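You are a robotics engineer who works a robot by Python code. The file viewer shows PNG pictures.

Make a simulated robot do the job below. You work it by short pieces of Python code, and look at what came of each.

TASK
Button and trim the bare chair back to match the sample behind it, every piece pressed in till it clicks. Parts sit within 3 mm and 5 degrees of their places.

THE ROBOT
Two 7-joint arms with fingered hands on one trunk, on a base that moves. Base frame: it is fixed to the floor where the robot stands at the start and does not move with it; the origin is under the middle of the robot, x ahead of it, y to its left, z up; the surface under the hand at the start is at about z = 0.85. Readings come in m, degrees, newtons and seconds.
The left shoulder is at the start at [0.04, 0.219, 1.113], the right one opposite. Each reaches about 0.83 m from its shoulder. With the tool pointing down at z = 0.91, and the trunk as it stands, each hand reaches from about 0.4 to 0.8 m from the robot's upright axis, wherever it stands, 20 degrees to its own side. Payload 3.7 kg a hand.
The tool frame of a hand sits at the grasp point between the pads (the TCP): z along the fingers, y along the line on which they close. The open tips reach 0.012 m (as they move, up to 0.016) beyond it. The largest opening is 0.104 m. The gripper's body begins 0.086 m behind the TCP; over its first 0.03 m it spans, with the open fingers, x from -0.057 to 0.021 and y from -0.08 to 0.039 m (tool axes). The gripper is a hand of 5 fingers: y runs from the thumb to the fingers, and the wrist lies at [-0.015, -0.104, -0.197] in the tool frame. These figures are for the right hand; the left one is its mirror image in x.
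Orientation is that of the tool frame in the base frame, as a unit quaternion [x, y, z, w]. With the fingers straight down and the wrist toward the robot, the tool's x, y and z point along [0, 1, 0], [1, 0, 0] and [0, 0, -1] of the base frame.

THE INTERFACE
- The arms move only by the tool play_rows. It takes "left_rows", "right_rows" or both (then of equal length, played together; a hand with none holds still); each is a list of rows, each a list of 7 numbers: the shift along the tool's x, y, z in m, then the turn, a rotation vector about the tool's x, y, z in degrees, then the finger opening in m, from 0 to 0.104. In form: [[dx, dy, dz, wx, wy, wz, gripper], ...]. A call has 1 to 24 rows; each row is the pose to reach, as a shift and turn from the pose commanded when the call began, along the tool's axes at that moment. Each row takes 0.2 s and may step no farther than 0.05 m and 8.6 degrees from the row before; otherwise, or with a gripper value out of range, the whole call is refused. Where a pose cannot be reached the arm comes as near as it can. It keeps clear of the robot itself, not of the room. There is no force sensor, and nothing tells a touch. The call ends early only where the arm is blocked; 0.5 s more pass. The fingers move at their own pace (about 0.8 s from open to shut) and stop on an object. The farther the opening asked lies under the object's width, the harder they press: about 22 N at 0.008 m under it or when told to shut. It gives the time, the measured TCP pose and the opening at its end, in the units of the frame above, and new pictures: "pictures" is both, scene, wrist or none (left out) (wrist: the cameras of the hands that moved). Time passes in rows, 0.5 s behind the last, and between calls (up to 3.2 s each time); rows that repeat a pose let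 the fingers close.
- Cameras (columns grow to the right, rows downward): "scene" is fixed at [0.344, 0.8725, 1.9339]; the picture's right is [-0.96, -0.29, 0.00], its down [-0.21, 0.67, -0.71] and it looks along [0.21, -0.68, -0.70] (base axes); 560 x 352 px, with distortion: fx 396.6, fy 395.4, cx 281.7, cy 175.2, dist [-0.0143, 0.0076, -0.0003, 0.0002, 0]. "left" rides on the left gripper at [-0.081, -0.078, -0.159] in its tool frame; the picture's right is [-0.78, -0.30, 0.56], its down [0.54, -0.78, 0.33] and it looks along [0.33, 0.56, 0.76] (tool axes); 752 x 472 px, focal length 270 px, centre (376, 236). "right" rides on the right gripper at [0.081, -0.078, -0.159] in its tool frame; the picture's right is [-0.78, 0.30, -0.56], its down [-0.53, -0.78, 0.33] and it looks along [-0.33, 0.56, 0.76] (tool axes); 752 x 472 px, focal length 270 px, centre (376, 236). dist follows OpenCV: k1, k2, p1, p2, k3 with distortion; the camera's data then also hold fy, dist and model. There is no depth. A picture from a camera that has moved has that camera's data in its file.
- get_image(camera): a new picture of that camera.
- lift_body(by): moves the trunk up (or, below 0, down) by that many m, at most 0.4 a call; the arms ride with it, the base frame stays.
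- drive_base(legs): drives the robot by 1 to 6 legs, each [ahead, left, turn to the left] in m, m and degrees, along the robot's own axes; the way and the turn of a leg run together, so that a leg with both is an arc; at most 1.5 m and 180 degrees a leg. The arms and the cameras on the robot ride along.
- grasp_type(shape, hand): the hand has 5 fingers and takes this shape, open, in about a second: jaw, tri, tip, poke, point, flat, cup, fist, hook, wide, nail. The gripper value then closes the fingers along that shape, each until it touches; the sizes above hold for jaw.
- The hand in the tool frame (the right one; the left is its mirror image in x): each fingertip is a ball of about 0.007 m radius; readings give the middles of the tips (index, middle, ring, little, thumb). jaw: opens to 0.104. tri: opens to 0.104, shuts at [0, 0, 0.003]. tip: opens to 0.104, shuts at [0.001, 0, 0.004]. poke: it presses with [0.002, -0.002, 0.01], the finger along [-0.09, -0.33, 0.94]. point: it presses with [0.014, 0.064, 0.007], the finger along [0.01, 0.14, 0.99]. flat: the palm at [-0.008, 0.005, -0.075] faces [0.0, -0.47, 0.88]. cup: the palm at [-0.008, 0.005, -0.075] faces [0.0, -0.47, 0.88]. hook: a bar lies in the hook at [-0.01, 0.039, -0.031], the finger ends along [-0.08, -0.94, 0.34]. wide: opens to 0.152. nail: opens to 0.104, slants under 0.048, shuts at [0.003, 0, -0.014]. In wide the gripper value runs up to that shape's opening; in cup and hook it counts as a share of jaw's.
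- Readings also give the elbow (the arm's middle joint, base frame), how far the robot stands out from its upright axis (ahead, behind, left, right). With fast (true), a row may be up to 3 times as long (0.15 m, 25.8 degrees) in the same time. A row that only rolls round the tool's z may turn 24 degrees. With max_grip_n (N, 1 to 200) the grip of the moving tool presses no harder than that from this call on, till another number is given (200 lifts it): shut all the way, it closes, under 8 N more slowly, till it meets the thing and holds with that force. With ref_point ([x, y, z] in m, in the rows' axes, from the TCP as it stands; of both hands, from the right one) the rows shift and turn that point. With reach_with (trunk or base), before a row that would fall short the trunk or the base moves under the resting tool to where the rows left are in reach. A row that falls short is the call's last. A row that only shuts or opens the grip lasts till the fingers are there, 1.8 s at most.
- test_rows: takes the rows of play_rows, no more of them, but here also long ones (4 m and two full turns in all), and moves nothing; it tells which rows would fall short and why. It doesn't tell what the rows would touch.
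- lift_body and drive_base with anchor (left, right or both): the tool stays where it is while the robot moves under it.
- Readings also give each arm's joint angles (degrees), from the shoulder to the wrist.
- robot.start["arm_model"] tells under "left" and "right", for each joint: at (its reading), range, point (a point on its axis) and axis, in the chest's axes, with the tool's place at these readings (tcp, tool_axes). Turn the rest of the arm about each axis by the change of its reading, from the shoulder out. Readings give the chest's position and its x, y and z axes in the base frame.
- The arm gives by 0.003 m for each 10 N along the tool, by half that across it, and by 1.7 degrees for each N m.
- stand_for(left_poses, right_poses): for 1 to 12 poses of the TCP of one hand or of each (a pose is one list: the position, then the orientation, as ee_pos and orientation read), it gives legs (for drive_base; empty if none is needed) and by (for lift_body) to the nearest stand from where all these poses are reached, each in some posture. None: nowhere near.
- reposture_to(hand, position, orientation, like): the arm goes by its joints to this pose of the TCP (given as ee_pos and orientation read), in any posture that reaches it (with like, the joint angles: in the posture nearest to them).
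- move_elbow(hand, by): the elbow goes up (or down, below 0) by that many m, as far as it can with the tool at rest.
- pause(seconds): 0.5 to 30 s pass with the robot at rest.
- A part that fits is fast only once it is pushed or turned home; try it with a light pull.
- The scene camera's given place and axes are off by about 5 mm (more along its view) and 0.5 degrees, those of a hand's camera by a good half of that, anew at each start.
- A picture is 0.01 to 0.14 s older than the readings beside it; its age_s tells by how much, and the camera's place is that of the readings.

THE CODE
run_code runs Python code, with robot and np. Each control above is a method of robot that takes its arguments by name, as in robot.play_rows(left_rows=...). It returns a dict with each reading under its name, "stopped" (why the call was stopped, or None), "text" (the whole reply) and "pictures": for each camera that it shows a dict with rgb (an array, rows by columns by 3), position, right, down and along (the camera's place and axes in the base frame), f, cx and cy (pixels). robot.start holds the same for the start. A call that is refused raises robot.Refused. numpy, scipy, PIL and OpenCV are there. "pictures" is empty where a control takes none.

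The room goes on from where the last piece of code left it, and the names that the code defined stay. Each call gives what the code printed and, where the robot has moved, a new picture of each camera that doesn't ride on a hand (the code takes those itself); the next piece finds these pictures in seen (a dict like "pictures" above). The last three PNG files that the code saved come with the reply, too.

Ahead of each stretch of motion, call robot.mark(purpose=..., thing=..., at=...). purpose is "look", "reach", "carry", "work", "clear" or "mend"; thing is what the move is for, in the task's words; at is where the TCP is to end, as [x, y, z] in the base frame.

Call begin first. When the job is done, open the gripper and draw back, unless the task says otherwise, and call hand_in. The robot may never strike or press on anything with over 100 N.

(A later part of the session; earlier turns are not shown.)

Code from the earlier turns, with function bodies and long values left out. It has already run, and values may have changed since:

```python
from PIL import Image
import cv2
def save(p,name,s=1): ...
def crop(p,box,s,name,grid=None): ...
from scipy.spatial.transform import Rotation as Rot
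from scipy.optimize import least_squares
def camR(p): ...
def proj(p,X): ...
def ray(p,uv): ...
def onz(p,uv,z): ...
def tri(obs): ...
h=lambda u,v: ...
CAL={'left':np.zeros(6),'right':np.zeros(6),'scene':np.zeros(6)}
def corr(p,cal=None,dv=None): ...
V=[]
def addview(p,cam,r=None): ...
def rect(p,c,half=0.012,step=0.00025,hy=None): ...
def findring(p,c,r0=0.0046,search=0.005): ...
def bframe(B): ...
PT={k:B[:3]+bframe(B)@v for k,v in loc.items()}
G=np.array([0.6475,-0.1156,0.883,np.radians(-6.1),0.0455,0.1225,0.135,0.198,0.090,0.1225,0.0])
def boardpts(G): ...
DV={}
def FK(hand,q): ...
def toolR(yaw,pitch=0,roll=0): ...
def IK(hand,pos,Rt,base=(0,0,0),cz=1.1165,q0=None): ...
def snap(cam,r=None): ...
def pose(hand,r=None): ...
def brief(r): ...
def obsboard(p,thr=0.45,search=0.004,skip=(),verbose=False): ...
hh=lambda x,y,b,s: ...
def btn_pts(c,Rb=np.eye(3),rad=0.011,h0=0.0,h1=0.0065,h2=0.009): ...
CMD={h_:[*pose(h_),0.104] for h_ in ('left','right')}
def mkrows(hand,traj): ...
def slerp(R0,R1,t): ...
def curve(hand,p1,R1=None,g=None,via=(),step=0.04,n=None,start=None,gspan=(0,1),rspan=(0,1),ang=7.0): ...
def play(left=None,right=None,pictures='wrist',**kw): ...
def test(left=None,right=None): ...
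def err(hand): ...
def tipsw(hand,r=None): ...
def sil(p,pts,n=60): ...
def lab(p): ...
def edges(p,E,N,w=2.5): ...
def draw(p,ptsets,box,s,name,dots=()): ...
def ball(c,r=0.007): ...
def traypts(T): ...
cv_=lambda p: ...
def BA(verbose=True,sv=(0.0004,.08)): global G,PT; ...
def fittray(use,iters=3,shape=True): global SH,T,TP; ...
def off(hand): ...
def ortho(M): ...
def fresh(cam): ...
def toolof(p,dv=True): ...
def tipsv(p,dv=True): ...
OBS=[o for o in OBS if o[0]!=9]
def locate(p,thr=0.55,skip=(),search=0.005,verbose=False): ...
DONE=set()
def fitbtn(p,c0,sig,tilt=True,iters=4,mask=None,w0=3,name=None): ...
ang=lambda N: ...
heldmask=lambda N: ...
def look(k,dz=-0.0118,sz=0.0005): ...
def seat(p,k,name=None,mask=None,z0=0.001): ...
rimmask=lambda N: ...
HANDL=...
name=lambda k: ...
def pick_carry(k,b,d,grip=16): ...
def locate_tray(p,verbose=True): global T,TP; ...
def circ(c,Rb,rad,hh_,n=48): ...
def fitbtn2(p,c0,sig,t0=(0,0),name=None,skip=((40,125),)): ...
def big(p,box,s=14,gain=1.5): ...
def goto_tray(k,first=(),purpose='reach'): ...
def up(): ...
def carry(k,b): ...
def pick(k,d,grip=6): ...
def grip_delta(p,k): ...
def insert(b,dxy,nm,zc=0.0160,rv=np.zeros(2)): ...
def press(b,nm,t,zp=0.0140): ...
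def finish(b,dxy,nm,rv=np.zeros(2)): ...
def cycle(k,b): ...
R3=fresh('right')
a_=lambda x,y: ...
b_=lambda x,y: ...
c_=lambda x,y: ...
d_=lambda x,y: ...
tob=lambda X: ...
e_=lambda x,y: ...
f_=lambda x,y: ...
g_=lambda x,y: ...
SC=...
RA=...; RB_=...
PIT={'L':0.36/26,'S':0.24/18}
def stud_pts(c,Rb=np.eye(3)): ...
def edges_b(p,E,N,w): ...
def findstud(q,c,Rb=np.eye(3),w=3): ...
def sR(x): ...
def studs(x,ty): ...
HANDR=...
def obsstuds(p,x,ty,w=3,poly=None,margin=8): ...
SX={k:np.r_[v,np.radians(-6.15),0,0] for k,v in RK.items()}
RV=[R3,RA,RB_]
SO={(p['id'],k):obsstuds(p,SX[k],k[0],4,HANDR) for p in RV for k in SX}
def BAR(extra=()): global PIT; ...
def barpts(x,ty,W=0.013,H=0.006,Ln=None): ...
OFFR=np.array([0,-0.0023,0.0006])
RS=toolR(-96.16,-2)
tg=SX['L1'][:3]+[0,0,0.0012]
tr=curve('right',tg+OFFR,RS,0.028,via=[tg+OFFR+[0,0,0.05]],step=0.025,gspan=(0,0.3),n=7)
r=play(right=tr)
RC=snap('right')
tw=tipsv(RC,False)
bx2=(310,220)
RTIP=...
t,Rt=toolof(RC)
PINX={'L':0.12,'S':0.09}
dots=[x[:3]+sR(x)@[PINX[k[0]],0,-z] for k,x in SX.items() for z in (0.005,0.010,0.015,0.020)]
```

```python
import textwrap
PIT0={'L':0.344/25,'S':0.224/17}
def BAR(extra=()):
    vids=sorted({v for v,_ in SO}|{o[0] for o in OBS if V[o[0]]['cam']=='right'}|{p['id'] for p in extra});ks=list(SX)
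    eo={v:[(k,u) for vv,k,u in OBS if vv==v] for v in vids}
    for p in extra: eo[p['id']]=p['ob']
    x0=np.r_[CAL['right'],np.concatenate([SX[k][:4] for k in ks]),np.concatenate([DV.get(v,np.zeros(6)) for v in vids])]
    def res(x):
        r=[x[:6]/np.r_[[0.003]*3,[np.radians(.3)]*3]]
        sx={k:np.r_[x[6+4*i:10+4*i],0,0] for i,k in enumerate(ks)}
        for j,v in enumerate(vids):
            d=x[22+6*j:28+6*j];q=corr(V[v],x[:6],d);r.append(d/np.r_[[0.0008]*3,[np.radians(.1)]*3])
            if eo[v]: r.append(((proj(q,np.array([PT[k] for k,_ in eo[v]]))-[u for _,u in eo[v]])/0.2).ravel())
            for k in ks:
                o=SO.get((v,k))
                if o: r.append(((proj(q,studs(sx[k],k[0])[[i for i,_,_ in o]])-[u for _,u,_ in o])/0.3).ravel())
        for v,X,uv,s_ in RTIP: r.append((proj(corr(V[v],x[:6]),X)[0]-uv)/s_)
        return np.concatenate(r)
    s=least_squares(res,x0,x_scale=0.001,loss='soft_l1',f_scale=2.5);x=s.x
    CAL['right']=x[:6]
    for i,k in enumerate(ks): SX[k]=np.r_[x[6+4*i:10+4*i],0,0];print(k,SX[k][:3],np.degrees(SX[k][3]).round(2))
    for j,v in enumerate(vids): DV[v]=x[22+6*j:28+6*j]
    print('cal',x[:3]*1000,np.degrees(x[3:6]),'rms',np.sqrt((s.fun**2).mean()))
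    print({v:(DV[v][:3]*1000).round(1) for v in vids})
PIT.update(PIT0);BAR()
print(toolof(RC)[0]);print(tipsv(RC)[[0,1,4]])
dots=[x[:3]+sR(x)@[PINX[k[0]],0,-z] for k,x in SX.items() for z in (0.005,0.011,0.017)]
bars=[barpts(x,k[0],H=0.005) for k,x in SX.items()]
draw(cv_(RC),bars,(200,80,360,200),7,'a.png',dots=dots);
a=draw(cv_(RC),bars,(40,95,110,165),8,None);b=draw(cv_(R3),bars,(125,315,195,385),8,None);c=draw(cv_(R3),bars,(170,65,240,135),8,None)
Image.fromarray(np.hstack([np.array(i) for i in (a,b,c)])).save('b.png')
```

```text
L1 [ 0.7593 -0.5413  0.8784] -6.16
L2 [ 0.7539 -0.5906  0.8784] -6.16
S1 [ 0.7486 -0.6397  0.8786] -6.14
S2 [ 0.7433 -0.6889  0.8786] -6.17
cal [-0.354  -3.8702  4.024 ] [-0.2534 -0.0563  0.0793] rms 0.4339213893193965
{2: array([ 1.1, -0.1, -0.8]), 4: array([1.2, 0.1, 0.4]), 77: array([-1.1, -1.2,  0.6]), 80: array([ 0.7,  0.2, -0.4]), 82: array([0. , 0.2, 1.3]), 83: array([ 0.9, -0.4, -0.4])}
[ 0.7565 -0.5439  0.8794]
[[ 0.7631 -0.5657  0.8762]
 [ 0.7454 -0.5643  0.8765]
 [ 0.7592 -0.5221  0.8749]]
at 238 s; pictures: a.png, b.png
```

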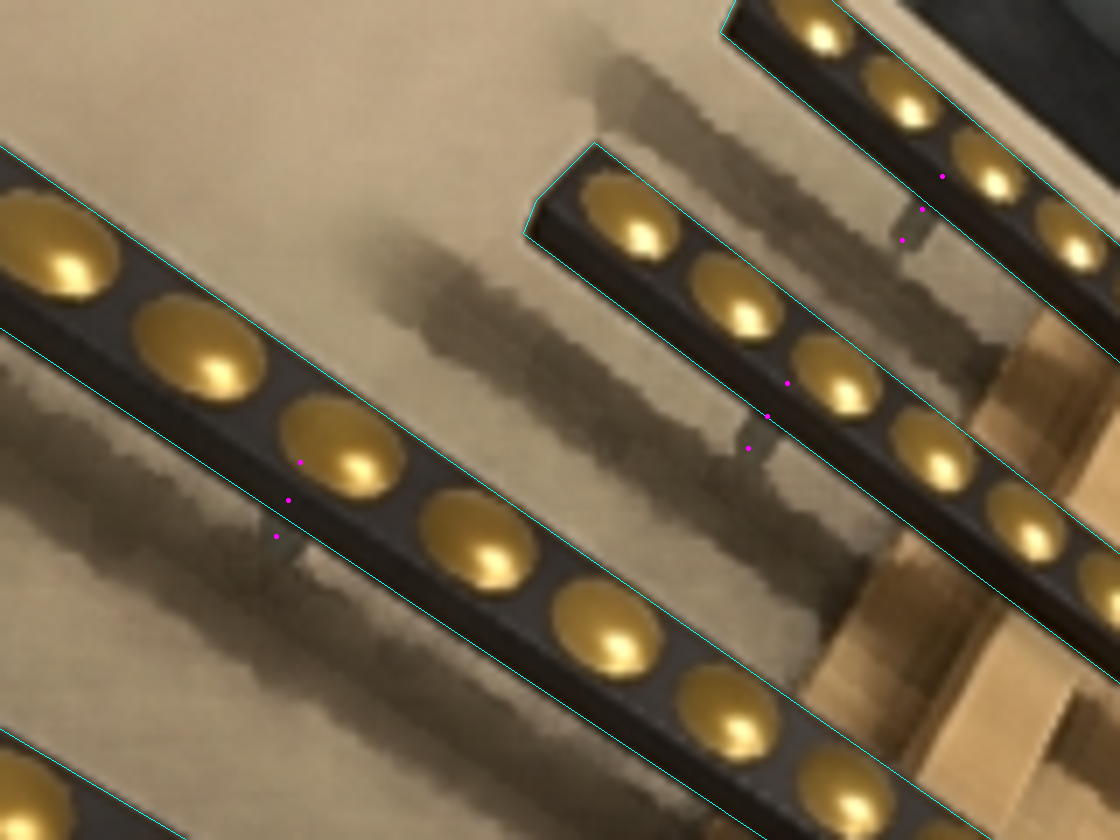

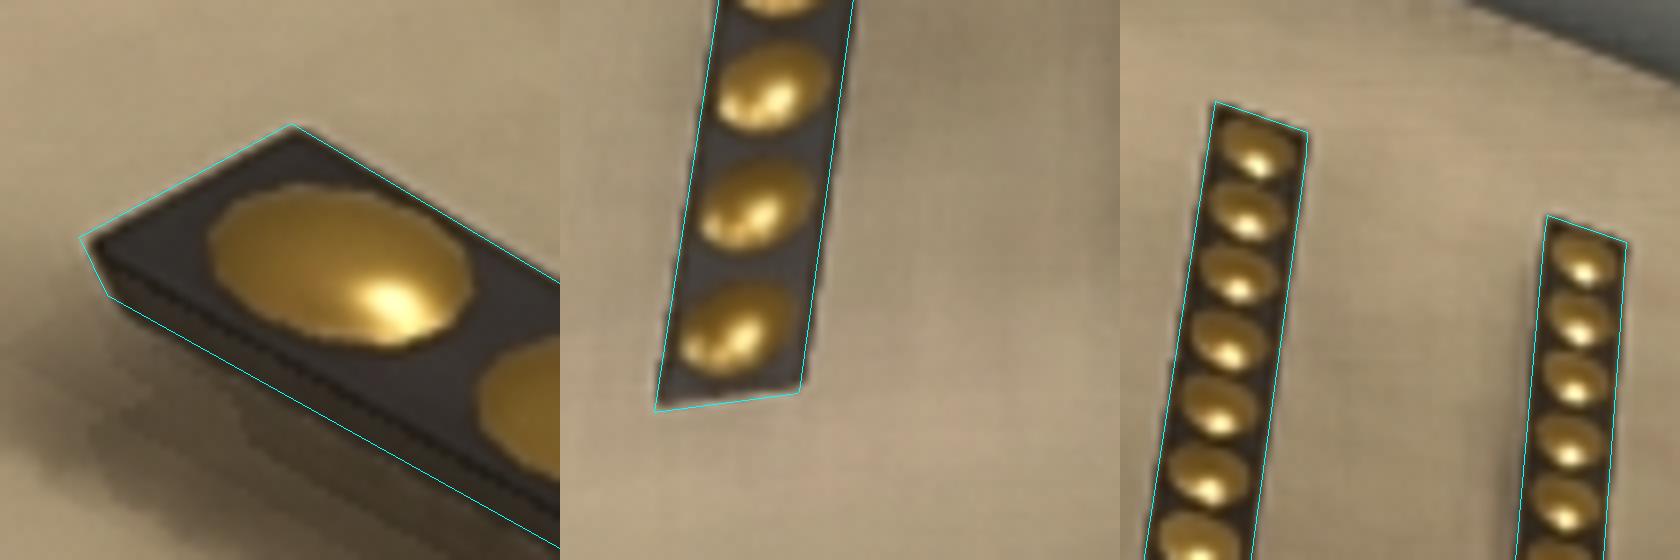

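```python
PIT.update({'L':0.3455/25,'S':0.2255/17});BAR()
t,Rt=toolof(RC);d=SX['L1'][:3]+[0,0,0.0006]-t;print(d)
def pickstrip(d,nm,grip=14):
    pg=CMD['right'][0]+d
    robot.mark(purpose='reach',thing=nm,at=list(map(float,pg)))
    r=play(right=[(pg,RS,0.024),(pg,RS,0.020),(pg,RS,0.0)],max_grip_n=grip)
    print('gripped',r['right_gripper_width'],np.array(r['right_fingertips'])[[0,1,4]].ravel())
    return r
r=pickstrip(d,'long trim strip')
def fitstrip(p,x0,ty,sig,poly=None,w=4,verbose=True,views=()):
    x=np.array(x0,float);poly=HANDC if poly is None else poly
    for it in range(3):
        o=obsstuds(p,x,ty,w if it==0 else 2.5,poly);q=cv_(p)
        if not o: print('no studs');return x
        ii=[i for i,_,_ in o];U=np.array([u for _,u,_ in o])
        f=lambda x:np.r_[((proj(q,studs(x,ty)[ii])-U)/0.25).ravel(),(x-x0)/sig]
        s=least_squares(f,x,x_scale=0.001,loss='soft_l1',f_scale=2);x=s.x
    if verbose: print('studs',len(o),ii[0],ii[-1],'rms px',(np.sqrt((s.fun[:-6]**2).mean())*0.25).round(2))
    return x
HANDC=np.array([(752,315),(660,318),(560,248),(478,190),(445,190),(395,210),(365,250),(355,275),(375,284),(392,292),(400,280),(435,260),(435,272),(395,290),(385,312),(352,305),(350,335),(410,366),(478,345),(500,415),(555,472),(752,472)],np.float32)
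SIG=np.r_[0.003,0.003,0.0015,np.radians([3,2,0.01])]
RD=snap('right');x=fitstrip(RD,SX['L1'],'L',SIG);print(x[:3],np.degrees(x[3:]),x[:3]-toolof(RD)[0])
draw(cv_(RD),[barpts(x,'L',H=0.005)],(30,90,450,380),3,'a.png');crop(RD,(320,240,420,340),9,'b.png')
```

```text
L1 [ 0.7593 -0.5414  0.8773] -6.17
L2 [ 0.7539 -0.5909  0.8773] -6.16
S1 [ 0.7486 -0.6404  0.8774] -6.15
S2 [ 0.7433 -0.6898  0.8774] -6.19
cal [-0.3782 -3.809   3.8561] [-0.2427 -0.0581  0.0825] rms 0.3702158202533199
{2: array([ 1.1, -0.1, -0.6]), 4: array([1.2, 0.1, 0.5]), 77: array([-0.4, -0.8,  0.1]), 80: array([ 0.6,  0.3, -0.5]), 82: array([-0.3,  0.1,  1.1]), 83: array([ 0.5, -0.3, -0.1])}
[ 0.0024  0.0025 -0.0009]
gripped 0.0101 [ 0.0083  0.0109  0.0034 -0.0091  0.0108  0.0033  0.0002 -0.0135  0.0017]
studs 13 12 25 rms px 0.06
[ 0.7587 -0.5398  0.8767] [-5.5458 -0.119   0.    ] [-0.0006  0.0008 -0.0008]
at 240 s; pictures: scene, a.png, b.png
```

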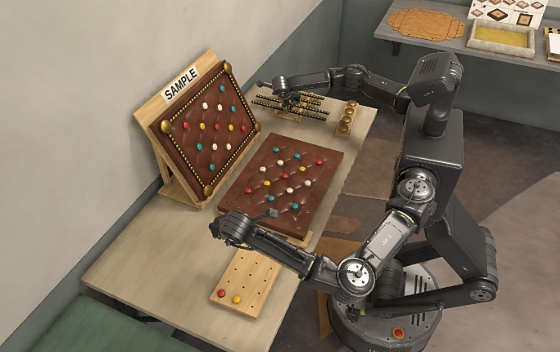

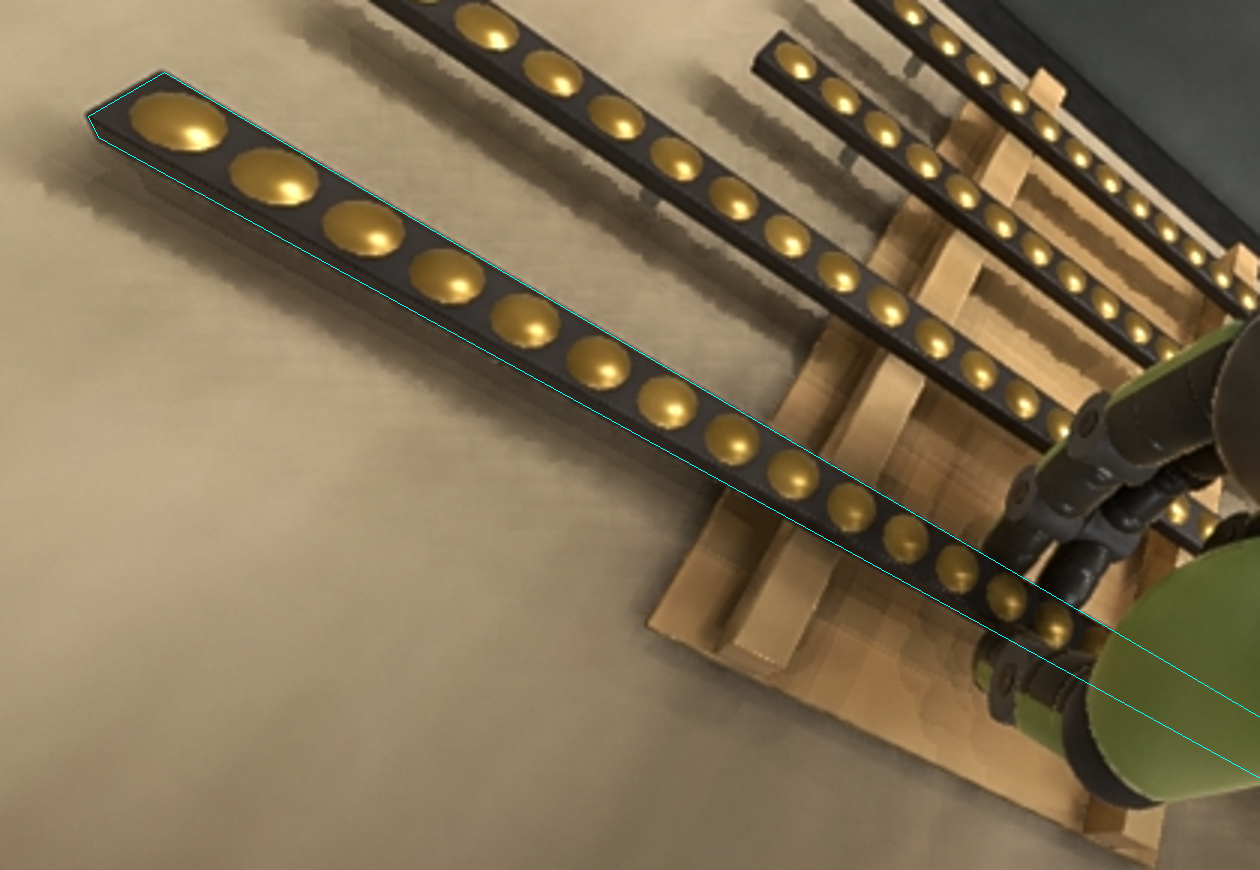

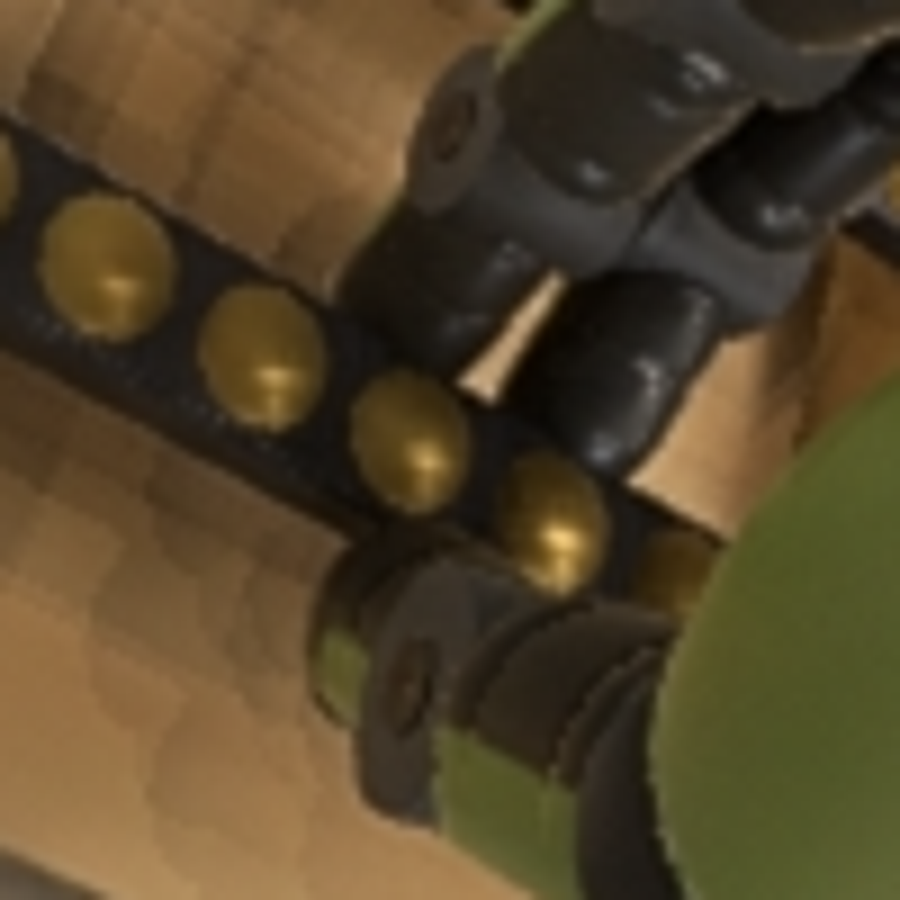

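```python
def inhand(p,x):
    t,Rt=toolof(p);return Rt.T@(x[:3]-t),Rt.T@sR(x)
def fromhand(t,Rt,ih):
    return np.r_[t+Rt@ih[0],Rot.from_matrix(Rt@ih[1]).as_euler('ZYX')]
IH=inhand(RD,x)
frb=lambda v:G[:3]+bframe(G)@np.array(v,float)
def clearance(tr,Ln):
    m=9
    for p_,Rm,_ in tr:
        for s_ in np.linspace(-Ln/2,Ln/2,13):
            b=tob(p_+Rm[:,0]*s_);face=0.188+max(0,b[2]-0.05)*0.48
            m=min(m,np.hypot(max(0,face-b[0]),max(0,abs(b[1])-0.235)))
    return m
def handpose(ih,pos,yaw):
    Rs=Rot.from_euler('z',yaw).as_matrix();Rt=Rs@ih[1].T;return pos-Rt@ih[0],Rt
pg=CMD['right'][0]
tg,Rg=handpose(IH,SC['F']+[0,0,0.034],G[3]+np.pi/2)
tr=[(pg+[0,0,z],RS,0.0) for z in (0.004,0.014,0.030)]
tr+=curve('right',tg,Rg,via=[frb([0.10,-0.43,0.10]),frb([-0.05,-0.30,0.09]),frb([0.12,-0.02,0.11])],start=tr[-1],rspan=(0.06,0.72),ang=8)
print(len(tr),clearance(tr,0.36),Rot.from_matrix(Rg@toolR(-6.5,-2).T).as_rotvec(degrees=True))
print(test(right=tr[::2]+tr[-1:]).split('\n')[0])
print(np.array([tob(p_) for p_,_,_ in tr]).round(3)[::2])
```

```text
26 0.0001309248974294963 [ 0.0693 -0.4005 -0.6953]
every row is in reach
[[ 0.167 -0.411 -0.007]
 [ 0.167 -0.411  0.019]
 [ 0.152 -0.412  0.034]
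 [ 0.125 -0.405  0.054]
 [ 0.092 -0.378  0.071]
 [ 0.067 -0.332  0.083]
 [ 0.056 -0.275  0.089]
 [ 0.057 -0.214  0.09 ]
 [ 0.068 -0.155  0.088]
 [ 0.085 -0.101  0.082]
 [ 0.104 -0.056  0.073]
 [ 0.122 -0.022  0.06 ]
 [ 0.133 -0.003  0.043]]
at 240 s; pictures: scene
```

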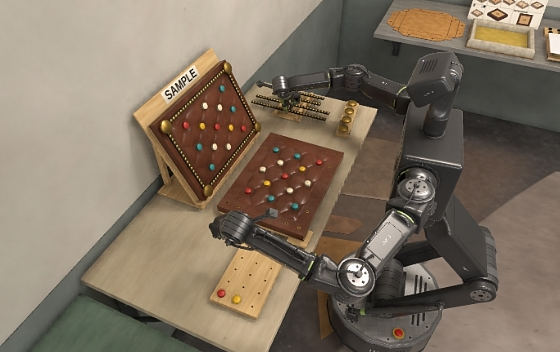

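```python
best=None
for x1 in (0.08,0.02):
  for x2 in (-0.10,-0.16,-0.22):
    for rs in ((0.06,0.65),(0.15,0.7),(0.2,0.8)):
        tr=[(pg+[0,0,z],RS,0.0) for z in (0.004,0.014,0.030)]
        tr+=curve('right',tg,Rg,via=[frb([x1+0.03,-0.43,0.10]),frb([x2,-0.33,0.10]),frb([0.11,-0.02,0.11])],start=tr[-1],rspan=rs,ang=8,step=0.04)
        cl=clearance(tr,0.36);print(x1,x2,rs,len(tr),round(cl,3))
        if cl>0.04 and (best is None or len(tr)<len(best)): best=tr
def steps(tr,hand='right'):
    a=[CMD[hand]]+tr;return max(np.linalg.norm(u[0]-v[0]) for u,v in zip(a,a[1:])),max(np.degrees(Rot.from_matrix(u[1].T@v[1]).magnitude()) for u,v in zip(a,a[1:]))
print(len(best),steps(best),test(right=best[::2]+best[-1:]).split('\n')[0])
```

```text
0.08 -0.1 (0.06, 0.65) 29 0.006
0.08 -0.1 (0.15, 0.7) 31 0.015
0.08 -0.1 (0.2, 0.8) 29 0.013
0.08 -0.16 (0.06, 0.65) 29 0.022
0.08 -0.16 (0.15, 0.7) 31 0.027
0.08 -0.16 (0.2, 0.8) 29 0.024
0.08 -0.22 (0.06, 0.65) 29 0.036
0.08 -0.22 (0.15, 0.7) 31 0.039
0.08 -0.22 (0.2, 0.8) 29 0.04
0.02 -0.1 (0.06, 0.65) 29 0.025
0.02 -0.1 (0.15, 0.7) 31 0.032
0.02 -0.1 (0.2, 0.8) 29 0.027
0.02 -0.16 (0.06, 0.65) 29 0.04
0.02 -0.16 (0.15, 0.7) 31 0.044
0.02 -0.16 (0.2, 0.8) 29 0.043
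0.02 -0.22 (0.06, 0.65) 29 0.05
0.02 -0.22 (0.15, 0.7) 31 0.05
0.02 -0.22 (0.2, 0.8) 29 0.05
29 (np.float64(0.030820423525585696), np.float64(7.687119214351191)) every row is in reach
at 240 s; pictures: scene
```

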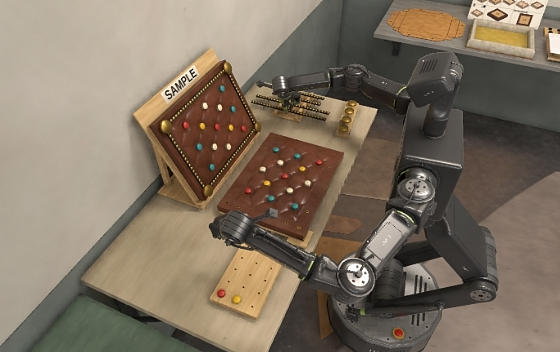

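```python
def turnrows(tr,R0,R1,i0,i1):
    w=np.ones(i1-i0);w[0]=w[-1]=0.5;f=np.r_[np.zeros(i0),np.cumsum(w)/w.sum(),np.ones(len(tr)-i1)]
    return [(p_,slerp(R0,R1,u),g) for (p_,_,g),u in zip(tr,f)]
tr=[(pg+[0,0,z],RS,0.0) for z in (0.004,0.014,0.030)]
tr+=turnrows(curve('right',tg,Rg,via=[frb([0.05,-0.43,0.10]),frb([-0.21,-0.33,0.10]),frb([0.11,-0.02,0.11])],start=tr[-1],n=21),RS,Rg,3,16)
t=test(right=tr).split('\n')[0];print(clearance(tr,0.36),steps(tr),t)
def locate2(p,skip=(),thr=0.5,poly=None,verbose=True):
    """view pose from eyelets and seated buttons"""
    poly=HANDC if poly is None else poly
    DV.pop(p['id'],None)
    for rep in range(2):
        q=cv_(p);A=[];U=[];W=[];nm=[]
        for k in boardpts(G):
            if k in skip or k in COVERED or (PT[k]-q['position'])@q['along']<0.04: continue
            uv=proj(q,PT[k])[0];mg=24 if k in DONE else 12
            if not(mg<uv[0]<752-mg and mg<uv[1]<472-mg) or cv2.pointPolygonTest(poly,(float(uv[0]),float(uv[1])),True)>-mg*0.7: continue
            if k in DONE:
                X=PT[k]+[0,0,0.0013];x,e,_=fitbtn(p,X,np.array([.003,.003,.00002]),False,iters=3,w0=4 if rep==0 else 2)
                if e<0.4: A.append(X+[0,0,.004]);U.append(proj(q,x[:3]+[0,0,.004])[0]);W.append(0.35);nm.append(k)
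            else:
                X,s,_=findring(q,PT[k],search=0.005 if rep==0 else 0.003)
                if s>thr: A.append(PT[k]);U.append(proj(q,X)[0]);W.append(0.2);nm.append(k)
        if not A: print('nothing seen');return
        A=np.array(A);U=np.array(U);W=np.array(W)[:,None]
        f=lambda d:np.r_[((proj(corr(p,dv=d),A)-U)/W).ravel(),d/np.r_[[0.001]*3,[np.radians(.1)]*3]]
        s=least_squares(f,np.zeros(6),x_scale=0.001,loss='soft_l1',f_scale=2);DV[p['id']]=s.x
    p['ob']=[(k,u) for k,u in zip(nm,U) if k not in DONE]
    if verbose: print('locate',dict(zip(nm,map(float,np.linalg.norm(proj(cv_(p),A)-U,axis=1).round(1)))),(s.x[:3]*1000).round(1),np.degrees(s.x[3:]).round(2))
COVERED=set()
HOLES={'F':('sF_r','sF_l'),'N':('sN_r','sN_l'),'L':('sL_n','sL_f'),'R':('sR_n','sR_f')}
def pins(x,ty,dz=0.017): return [x[:3]+sR(x)@[s*PINX[ty],0,-dz] for s in (-1,1)]
def measure(side,ty,skip=None,sig=SIG):
    global IH
    p=snap('right');locate2(p,skip=HOLES[side] if skip is None else skip);t,Rt=toolof(p)
    x=fitstrip(p,fromhand(t,Rt,IH),ty,sig);IH=inhand(p,x)
    print('cmd err',((t-CMD['right'][0])*1000).round(1),'in hand',(IH[0]*1000).round(1),'ypr',np.degrees(x[3:]).round(2))
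    print('pin tips to holes (board axes)',[((u-PT[k])@bframe(G)*1000).round(1) for u,k in zip(pins(x,ty),HOLES[side])])
    return p,x
if t.startswith('every') and clearance(tr,0.36)>0.04 and steps(tr)[0]<0.05:
    robot.mark(purpose='carry',thing='long trim strip',at=list(map(float,tg)))
    r=play(right=tr);print(err('right'),r['right_gripper_width'],np.array(r['right_fingertips'])[[0,1,4]].ravel())
    RE,x=measure('F','L')
    draw(cv_(RE),[barpts(x,'L',H=0.005)],(0,60,450,400),3,'a.png',dots=pins(x,'L')+[PT[k] for k in PT if k not in DONE]);LC=fresh('left');save(LC,'l.png',2)
```

```text
0.049963569375602424 (np.float64(0.039368297168810004), np.float64(7.413784422269359)) every row is in reach
right at [ 0.7761 -0.1292  0.9237] err mm [-0.7  0.2 -1.1] deg [-0.29  0.14  0.22] w 0.0095 0.0095 [ 0.0087  0.01    0.0036 -0.0091  0.0108  0.0033 -0.0007 -0.0141  0.0028]
locate {'b00': 0.5, 'b01': 0.1, 'b02': 0.2, 'b10': 0.3, 'cFL': 0.1, 'sR_f': 0.0} [1.  0.2 1.2] [ 0.02  0.06 -0.05]
studs 14 12 25 rms px 0.09
cmd err [-0.7  0.4 -2.1] in hand [-0.4 -1.3  0.4] ypr [83.75 -0.15  0.18]
pin tips to holes (board axes) [array([-0.9,  0.7, 14.9]), array([-1.9,  0.7, 15.6])]
at 245 s; pictures: scene, a.png, l.png
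```

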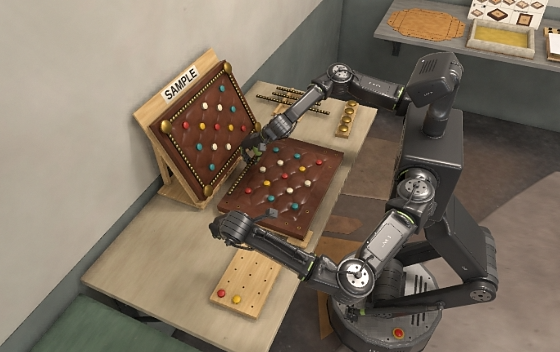

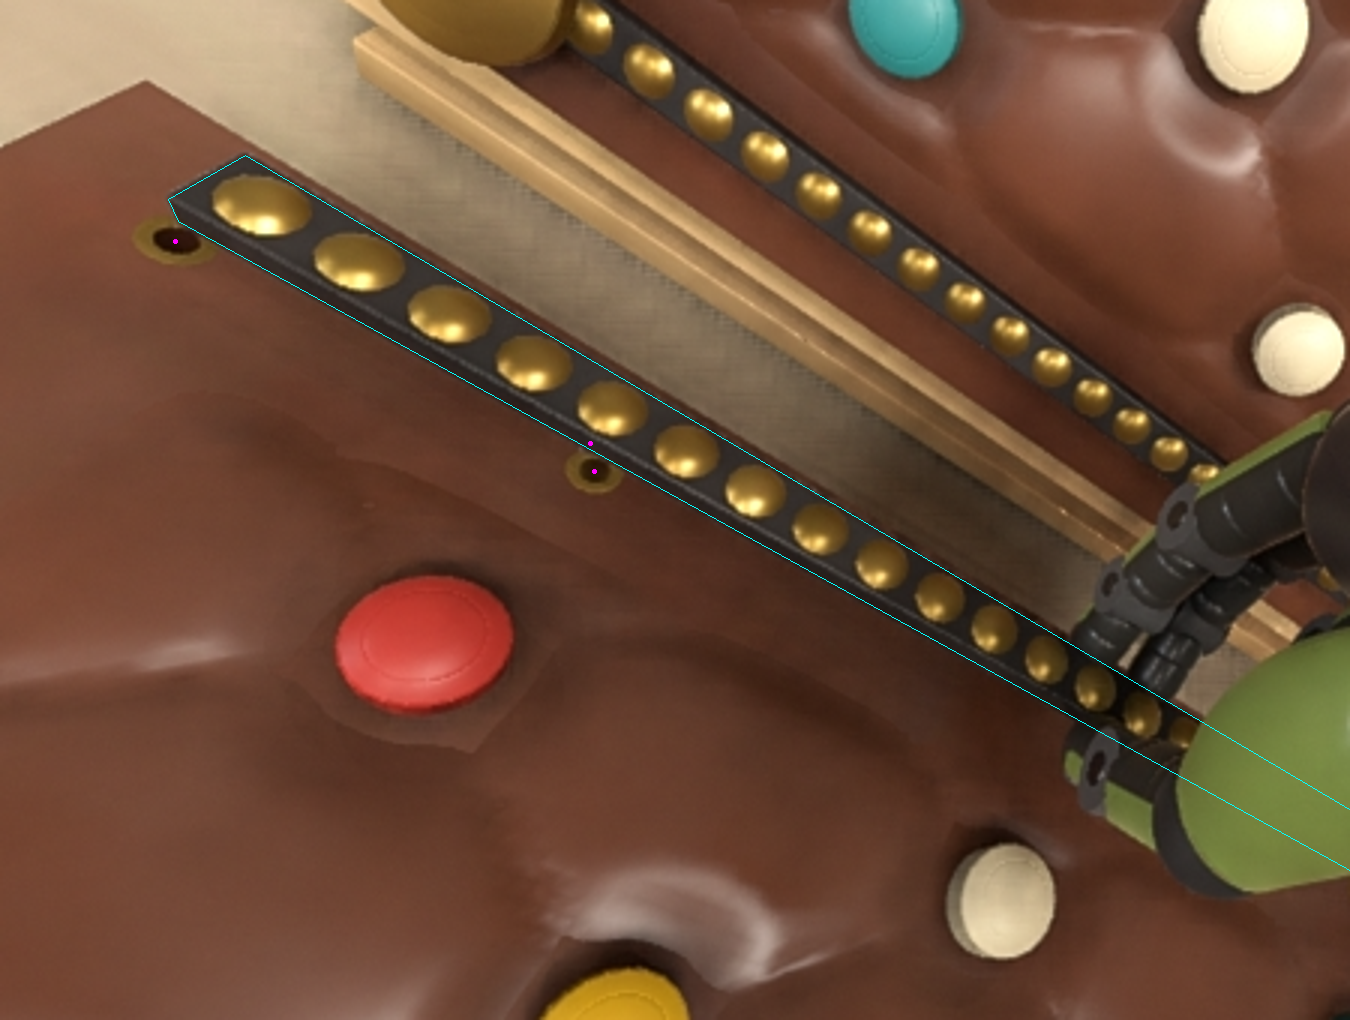

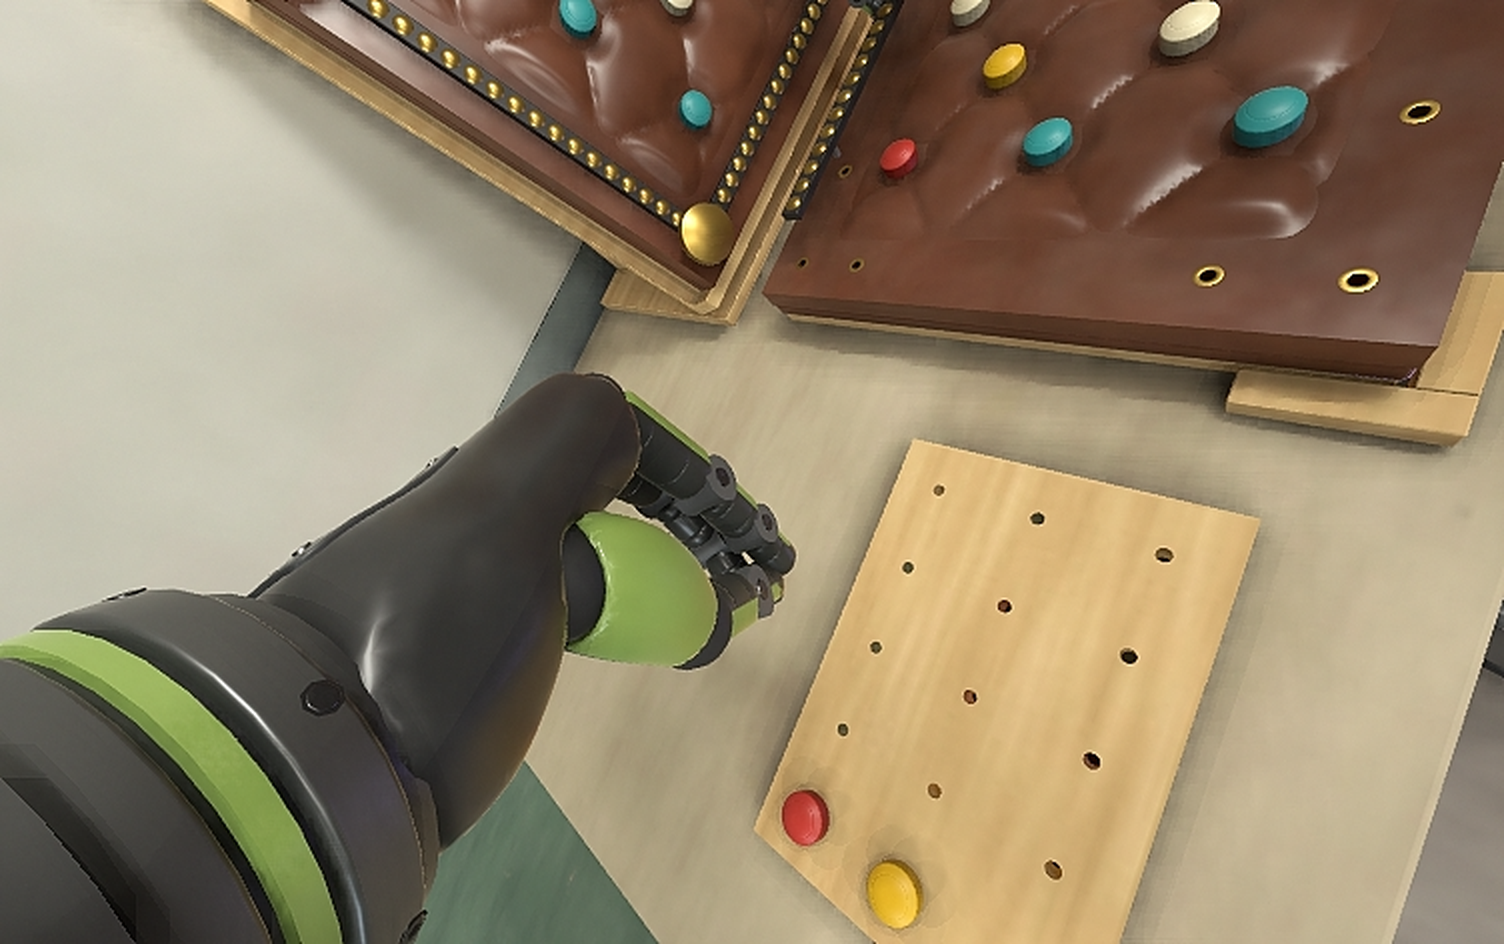

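```python
HANDL2=HANDL
locate2(LC,skip=(),poly=HANDL2)
draw(cv_(LC),[barpts(x,'L',H=0.005)],(385,40,455,140),11,'a.png',dots=pins(x,'L')+pins(x,'L',0.011)+[PT[k] for k in PT if k not in DONE]);
xl=fitstrip(LC,x,'L',SIG,poly=HANDL2);print(xl[:3]-x[:3],np.degrees(xl[3:]-x[3:]))
draw(cv_(RE),[],(170,180,230,235),14,'b.png',dots=pins(x,'L')+[PT['sF_l']]);
```

```text
locate {'b00': 0.1, 'b10': 0.1, 'b20': 0.1, 'b40': 0.1, 'cNL': 0.0, 'sL_n': 0.0, 'sN_l': 0.0, 'cFL': 0.0, 'sL_f': 0.1, 'sF_l': 0.0} [ 0.7 -0.7 -0. ] [ 0.    0.05 -0.04]
studs 10 16 25 rms px 0.09
[-0.0009  0.0009 -0.0002] [ 0.2754 -0.2123 -0.    ]
at 245 s; pictures: a.png, b.png
```

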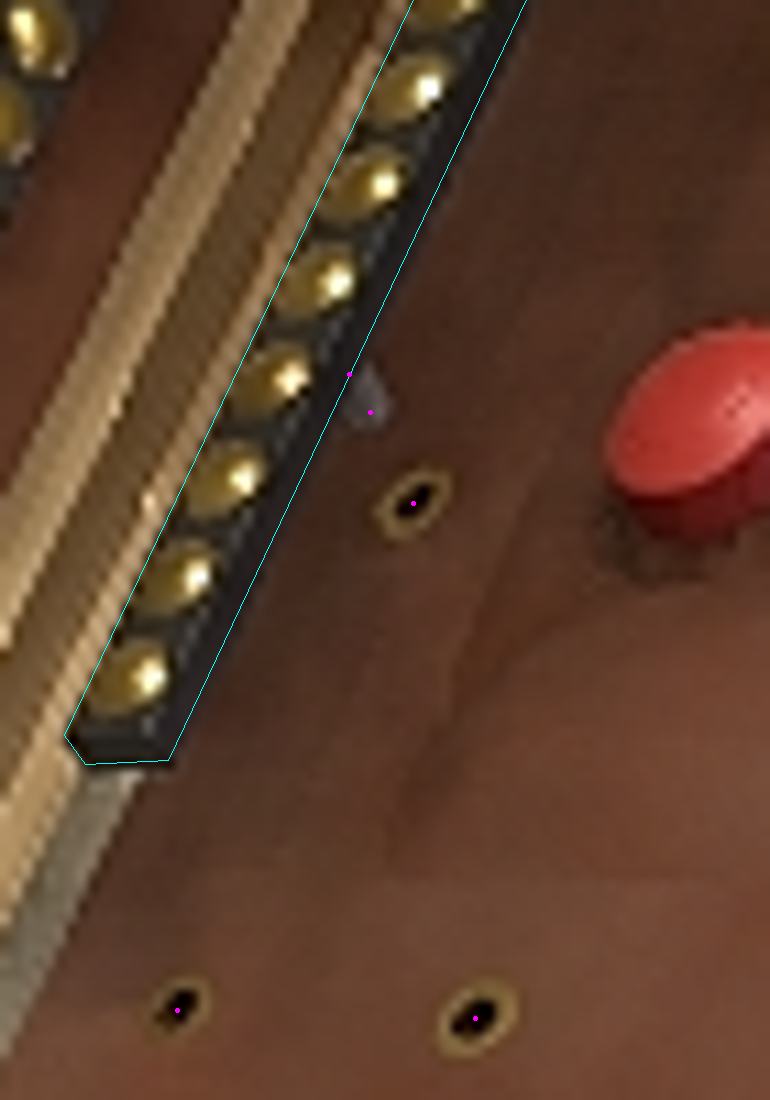

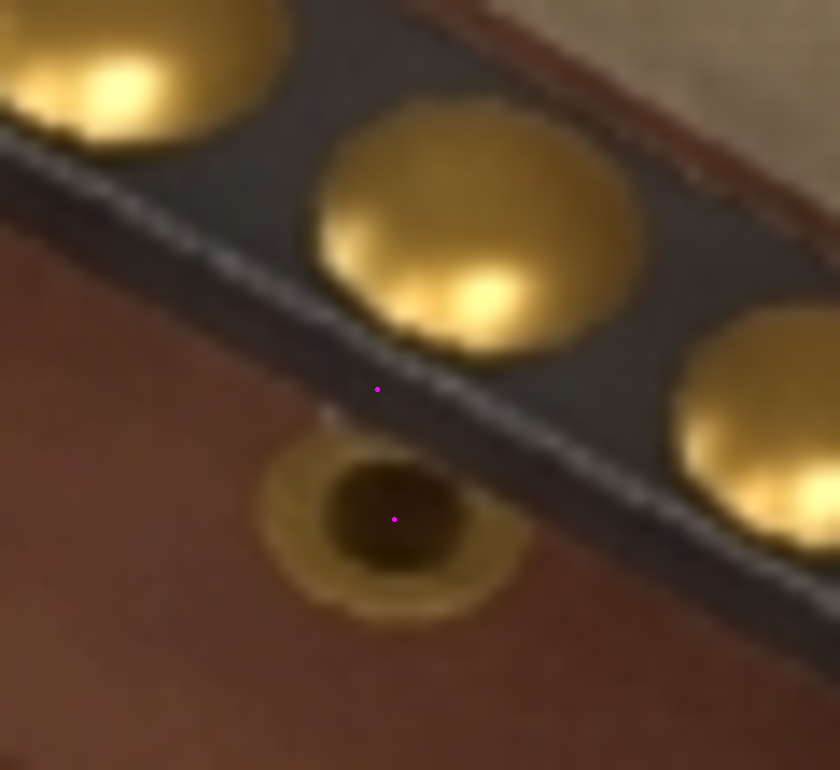

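```python
def align(x,side,dzs,nm,gain=1.0,extra=np.zeros(3),dyaw=0,level=True):
    yaw=G[3]+(np.pi/2 if side in 'FN' else 0)
    Rs=sR(x);xt=x.copy();xt[3]=yaw+dyaw
    if level: xt[4]=0
    dR=sR(xt)@Rs.T;dR=slerp(np.eye(3),dR,gain)
    tip=x[:3]+Rs@[0,0,-0.012];d=(SC[side]-tip+extra)*gain;d[2]=0
    c,Rc,g=CMD['right'];c2=c+d+(dR-np.eye(3))@(c-tip);R2=dR@Rc
    robot.mark(purpose='carry',thing=nm,at=list(map(float,c2+[0,0,dzs[-1]])))
    return play(right=[(c2+[0,0,z],R2,g) for z in dzs])
xm=x+0.3*(xl-x)
r=align(xm,'F',(-0.004,-0.009,-0.012),'long trim strip')
RF,x=measure('F','L')
LC=fresh('left');locate2(LC,poly=HANDL2,verbose=False)
draw(cv_(LC),[barpts(x,'L',H=0.005)],(385,40,455,140),11,'a.png',dots=pins(x,'L')+[PT[k] for k in PT if k not in DONE]);
```

```text
locate {'b00': 0.3, 'b01': 0.3, 'b02': 0.2, 'b10': 0.3, 'cFL': 0.1} [ 1.7 -0.3  0.7] [ 0.02  0.07 -0.02]
studs 14 12 25 rms px 0.09
cmd err [-1.4  0.6 -2.5] in hand [-0.4 -1.3  0.4] ypr [83.26 -0.07  0.2 ]
pin tips to holes (board axes) [array([-0.9, -0.1,  2.7]), array([ 0.2, -0. ,  3. ])]
at 246 s; pictures: scene, a.png
```

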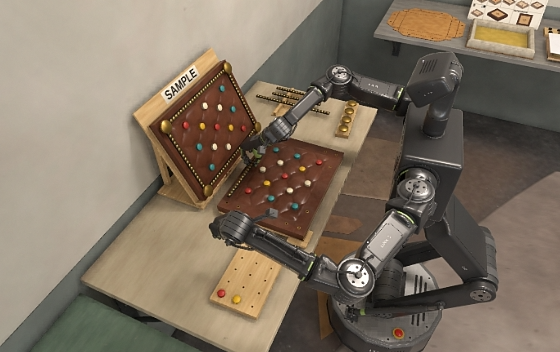

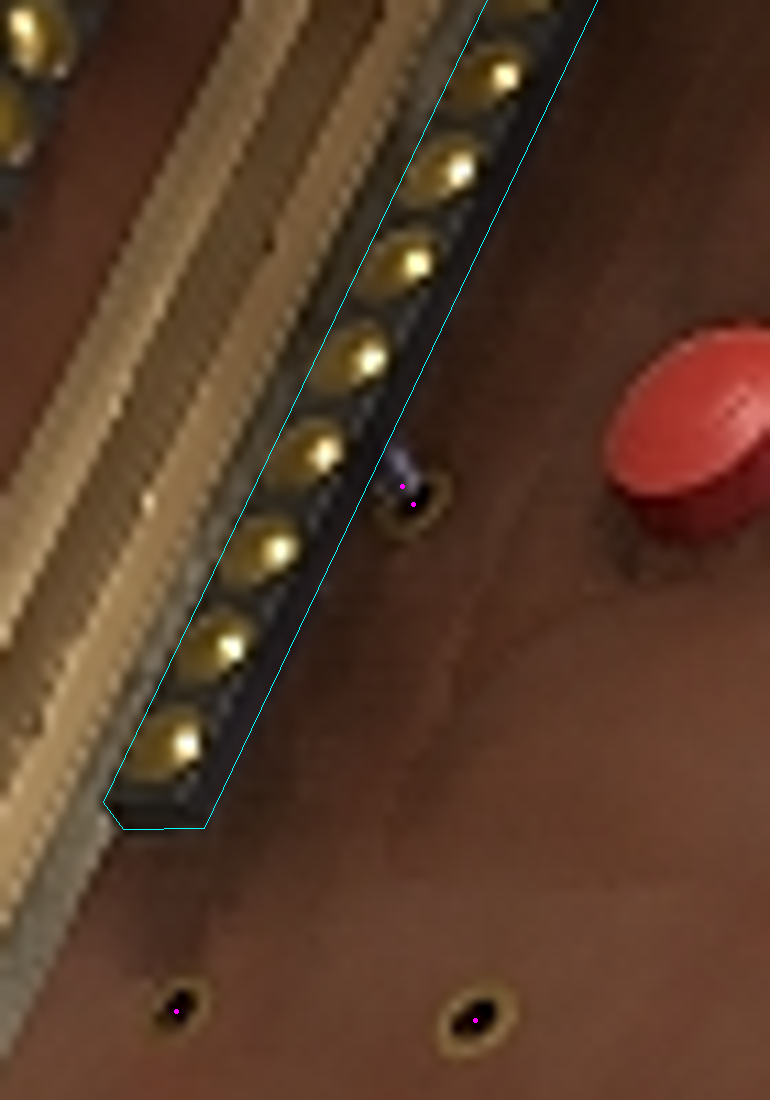

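```python
r=align(x,'F',(-0.002,-0.005,-0.0075),'long trim strip',gain=0.6)
RG,x=measure('F','L');print(toolof(RG)[0])
LC=fresh('left');locate2(LC,poly=HANDL2,verbose=False)
draw(cv_(LC),[barpts(x,'L',H=0.005)],(385,40,455,140),11,'a.png',dots=[PT[k] for k in PT if k not in DONE]);
```

```text
locate {'b00': 0.2, 'b01': 0.3, 'b02': 0.1, 'b10': 0.2, 'cFL': 0.1} [1.2 0.4 1.3] [ 0.05  0.02 -0.12]
studs 13 13 25 rms px 0.07
cmd err [-1.2  0.1 -3.3] in hand [-0.3 -1.2  0.5] ypr [83.44 -0.15  0.14]
pin tips to holes (board axes) [array([-0.1, -0.4, -5.8]), array([ 0.3, -0.3, -5.2])]
[ 0.7773 -0.1304  0.9021]
at 247 s; pictures: scene, a.png
```

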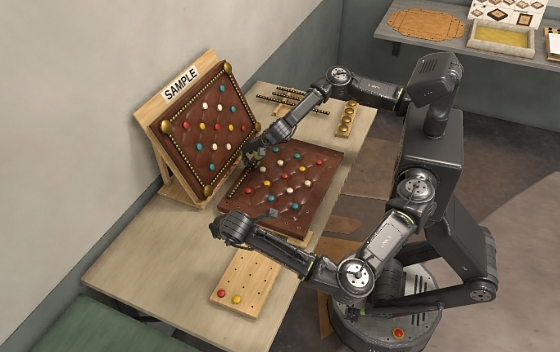

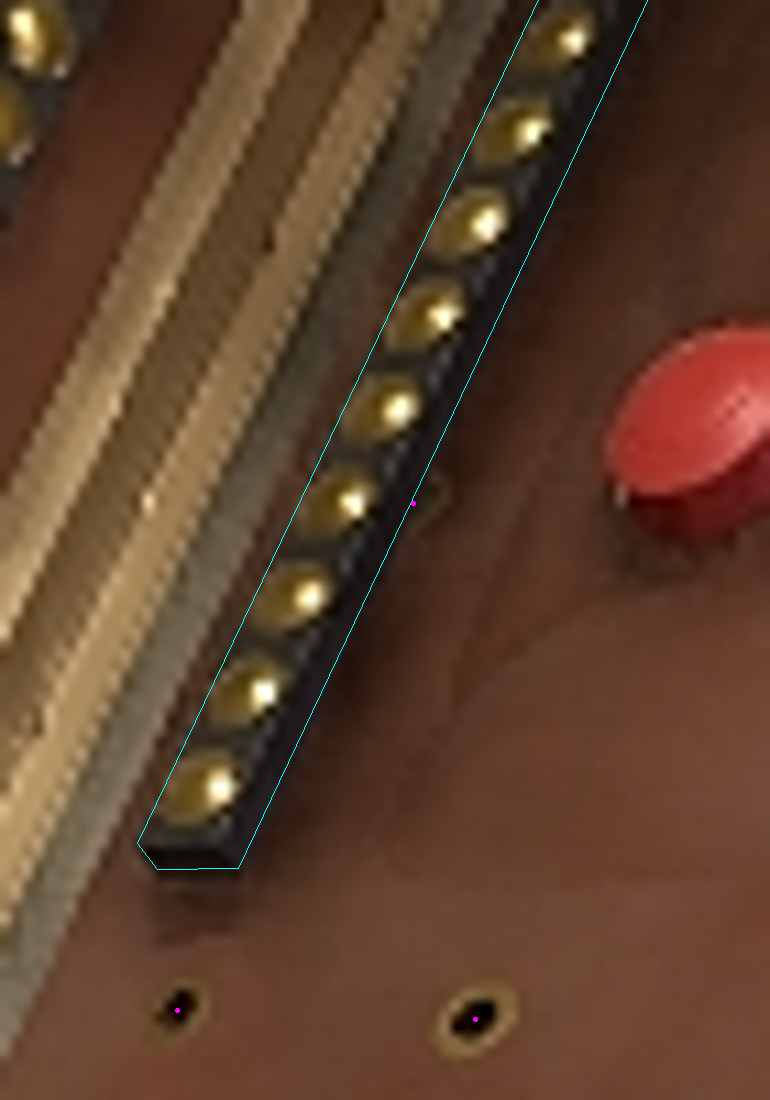

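```python
def release(op=0.026,dz=0.016):
    c,Rc,_=CMD['right'];return [(c,Rc,op),(c+[0,0,0.007],Rc,op),(c+[0,0,dz],Rc,op)]
def presspath(st,X,Rp,zp,zh=0.9235,lift=0.012):
    tr=curve('right',np.r_[X[:2],zh],Rp,0.0,via=[np.r_[st[0][:2],zh+lift],np.r_[X[:2],zh+lift]],start=st,gspan=(0.1,0.5),step=0.045)
    return tr+[(np.r_[X[:2],z],Rp,0.0) for z in (zh-0.008,zp+0.008,zp+0.003,zp)]
def stripheights(p,side,ty,poly=None,skip=None):
    locate2(p,skip=HOLES[side] if skip is None else skip,poly=poly)
    x0=np.r_[SC[side]+[0,0,0.007],G[3]+(np.pi/2 if side in 'FN' else 0),0,0]
    x=fitstrip(p,x0,ty,np.r_[0.0005,0.0005,0.003,np.radians([0.2,2,0.01])],poly=poly)
    print('bar top over holes (board axes)',[((u-PT[k])@bframe(G)*1000).round(1) for u,k in zip(pins(x,ty,0),HOLES[side])]);return x
tr=release();RPl=toolR(0,-1)
X=PT['sF_l']+bframe(G)@[0.001,-0.008,0]
tr+=presspath(tr[-1],X,RPl,0.9015)
t=test(right=tr).split('\n')[0];print(len(tr),steps(tr),t)
if t.startswith('every'):
    robot.mark(purpose='work',thing='long trim strip',at=[float(X[0]),float(X[1]),0.91])
    r=play(right=tr,max_grip_n=12);print(err('right'),np.array(r['right_fingertips'])[[0,1,4]].ravel())
    p=snap('right');x=stripheights(p,'F','L');print(toolof(p)[0])
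    LC=fresh('left');stripheights(LC,'F','L',poly=HANDL2)
    draw(cv_(p),[barpts(x,'L',H=0.005)],(150,130,500,400),4,'a.png');
```

```text
11 (np.float64(0.03693742026501631), np.float64(2.355298562920242)) every row is in reach
right at [ 0.7901 -0.0181  0.9089] err mm [0.5 0.8 7.4] deg [-0.24 -0.22 -0.  ] w 0.0 [ 0.0089  0.0017  0.0029 -0.0081  0.0004  0.0029  0.     -0.004   0.0017]
locate {'b00': 0.0, 'b01': 0.3, 'cFL': 0.1, 'sL_f': 0.0} [1.9 0.9 1.8] [ 0.03  0.03 -0.13]
studs 7 11 25 rms px 0.11
bar top over holes (board axes) [array([-0.7,  0.4,  7. ]), array([-0. ,  0.4,  6.7])]
[ 0.7893 -0.019   0.9095]
locate {'b00': 0.2, 'b10': 0.0, 'b20': 0.1, 'b40': 0.2, 'cNL': 0.0, 'sL_n': 0.0, 'sN_l': 0.0, 'cFL': 0.0, 'sL_f': 0.0} [ 0.5 -0.2 -0.3] [-0.02  0.03 -0.03]
studs 12 13 25 rms px 0.47
bar top over holes (board axes) [array([-1. , -0. ,  6.7]), array([-0.1,  0. ,  6.3])]
at 251 s; pictures: scene, a.png
```

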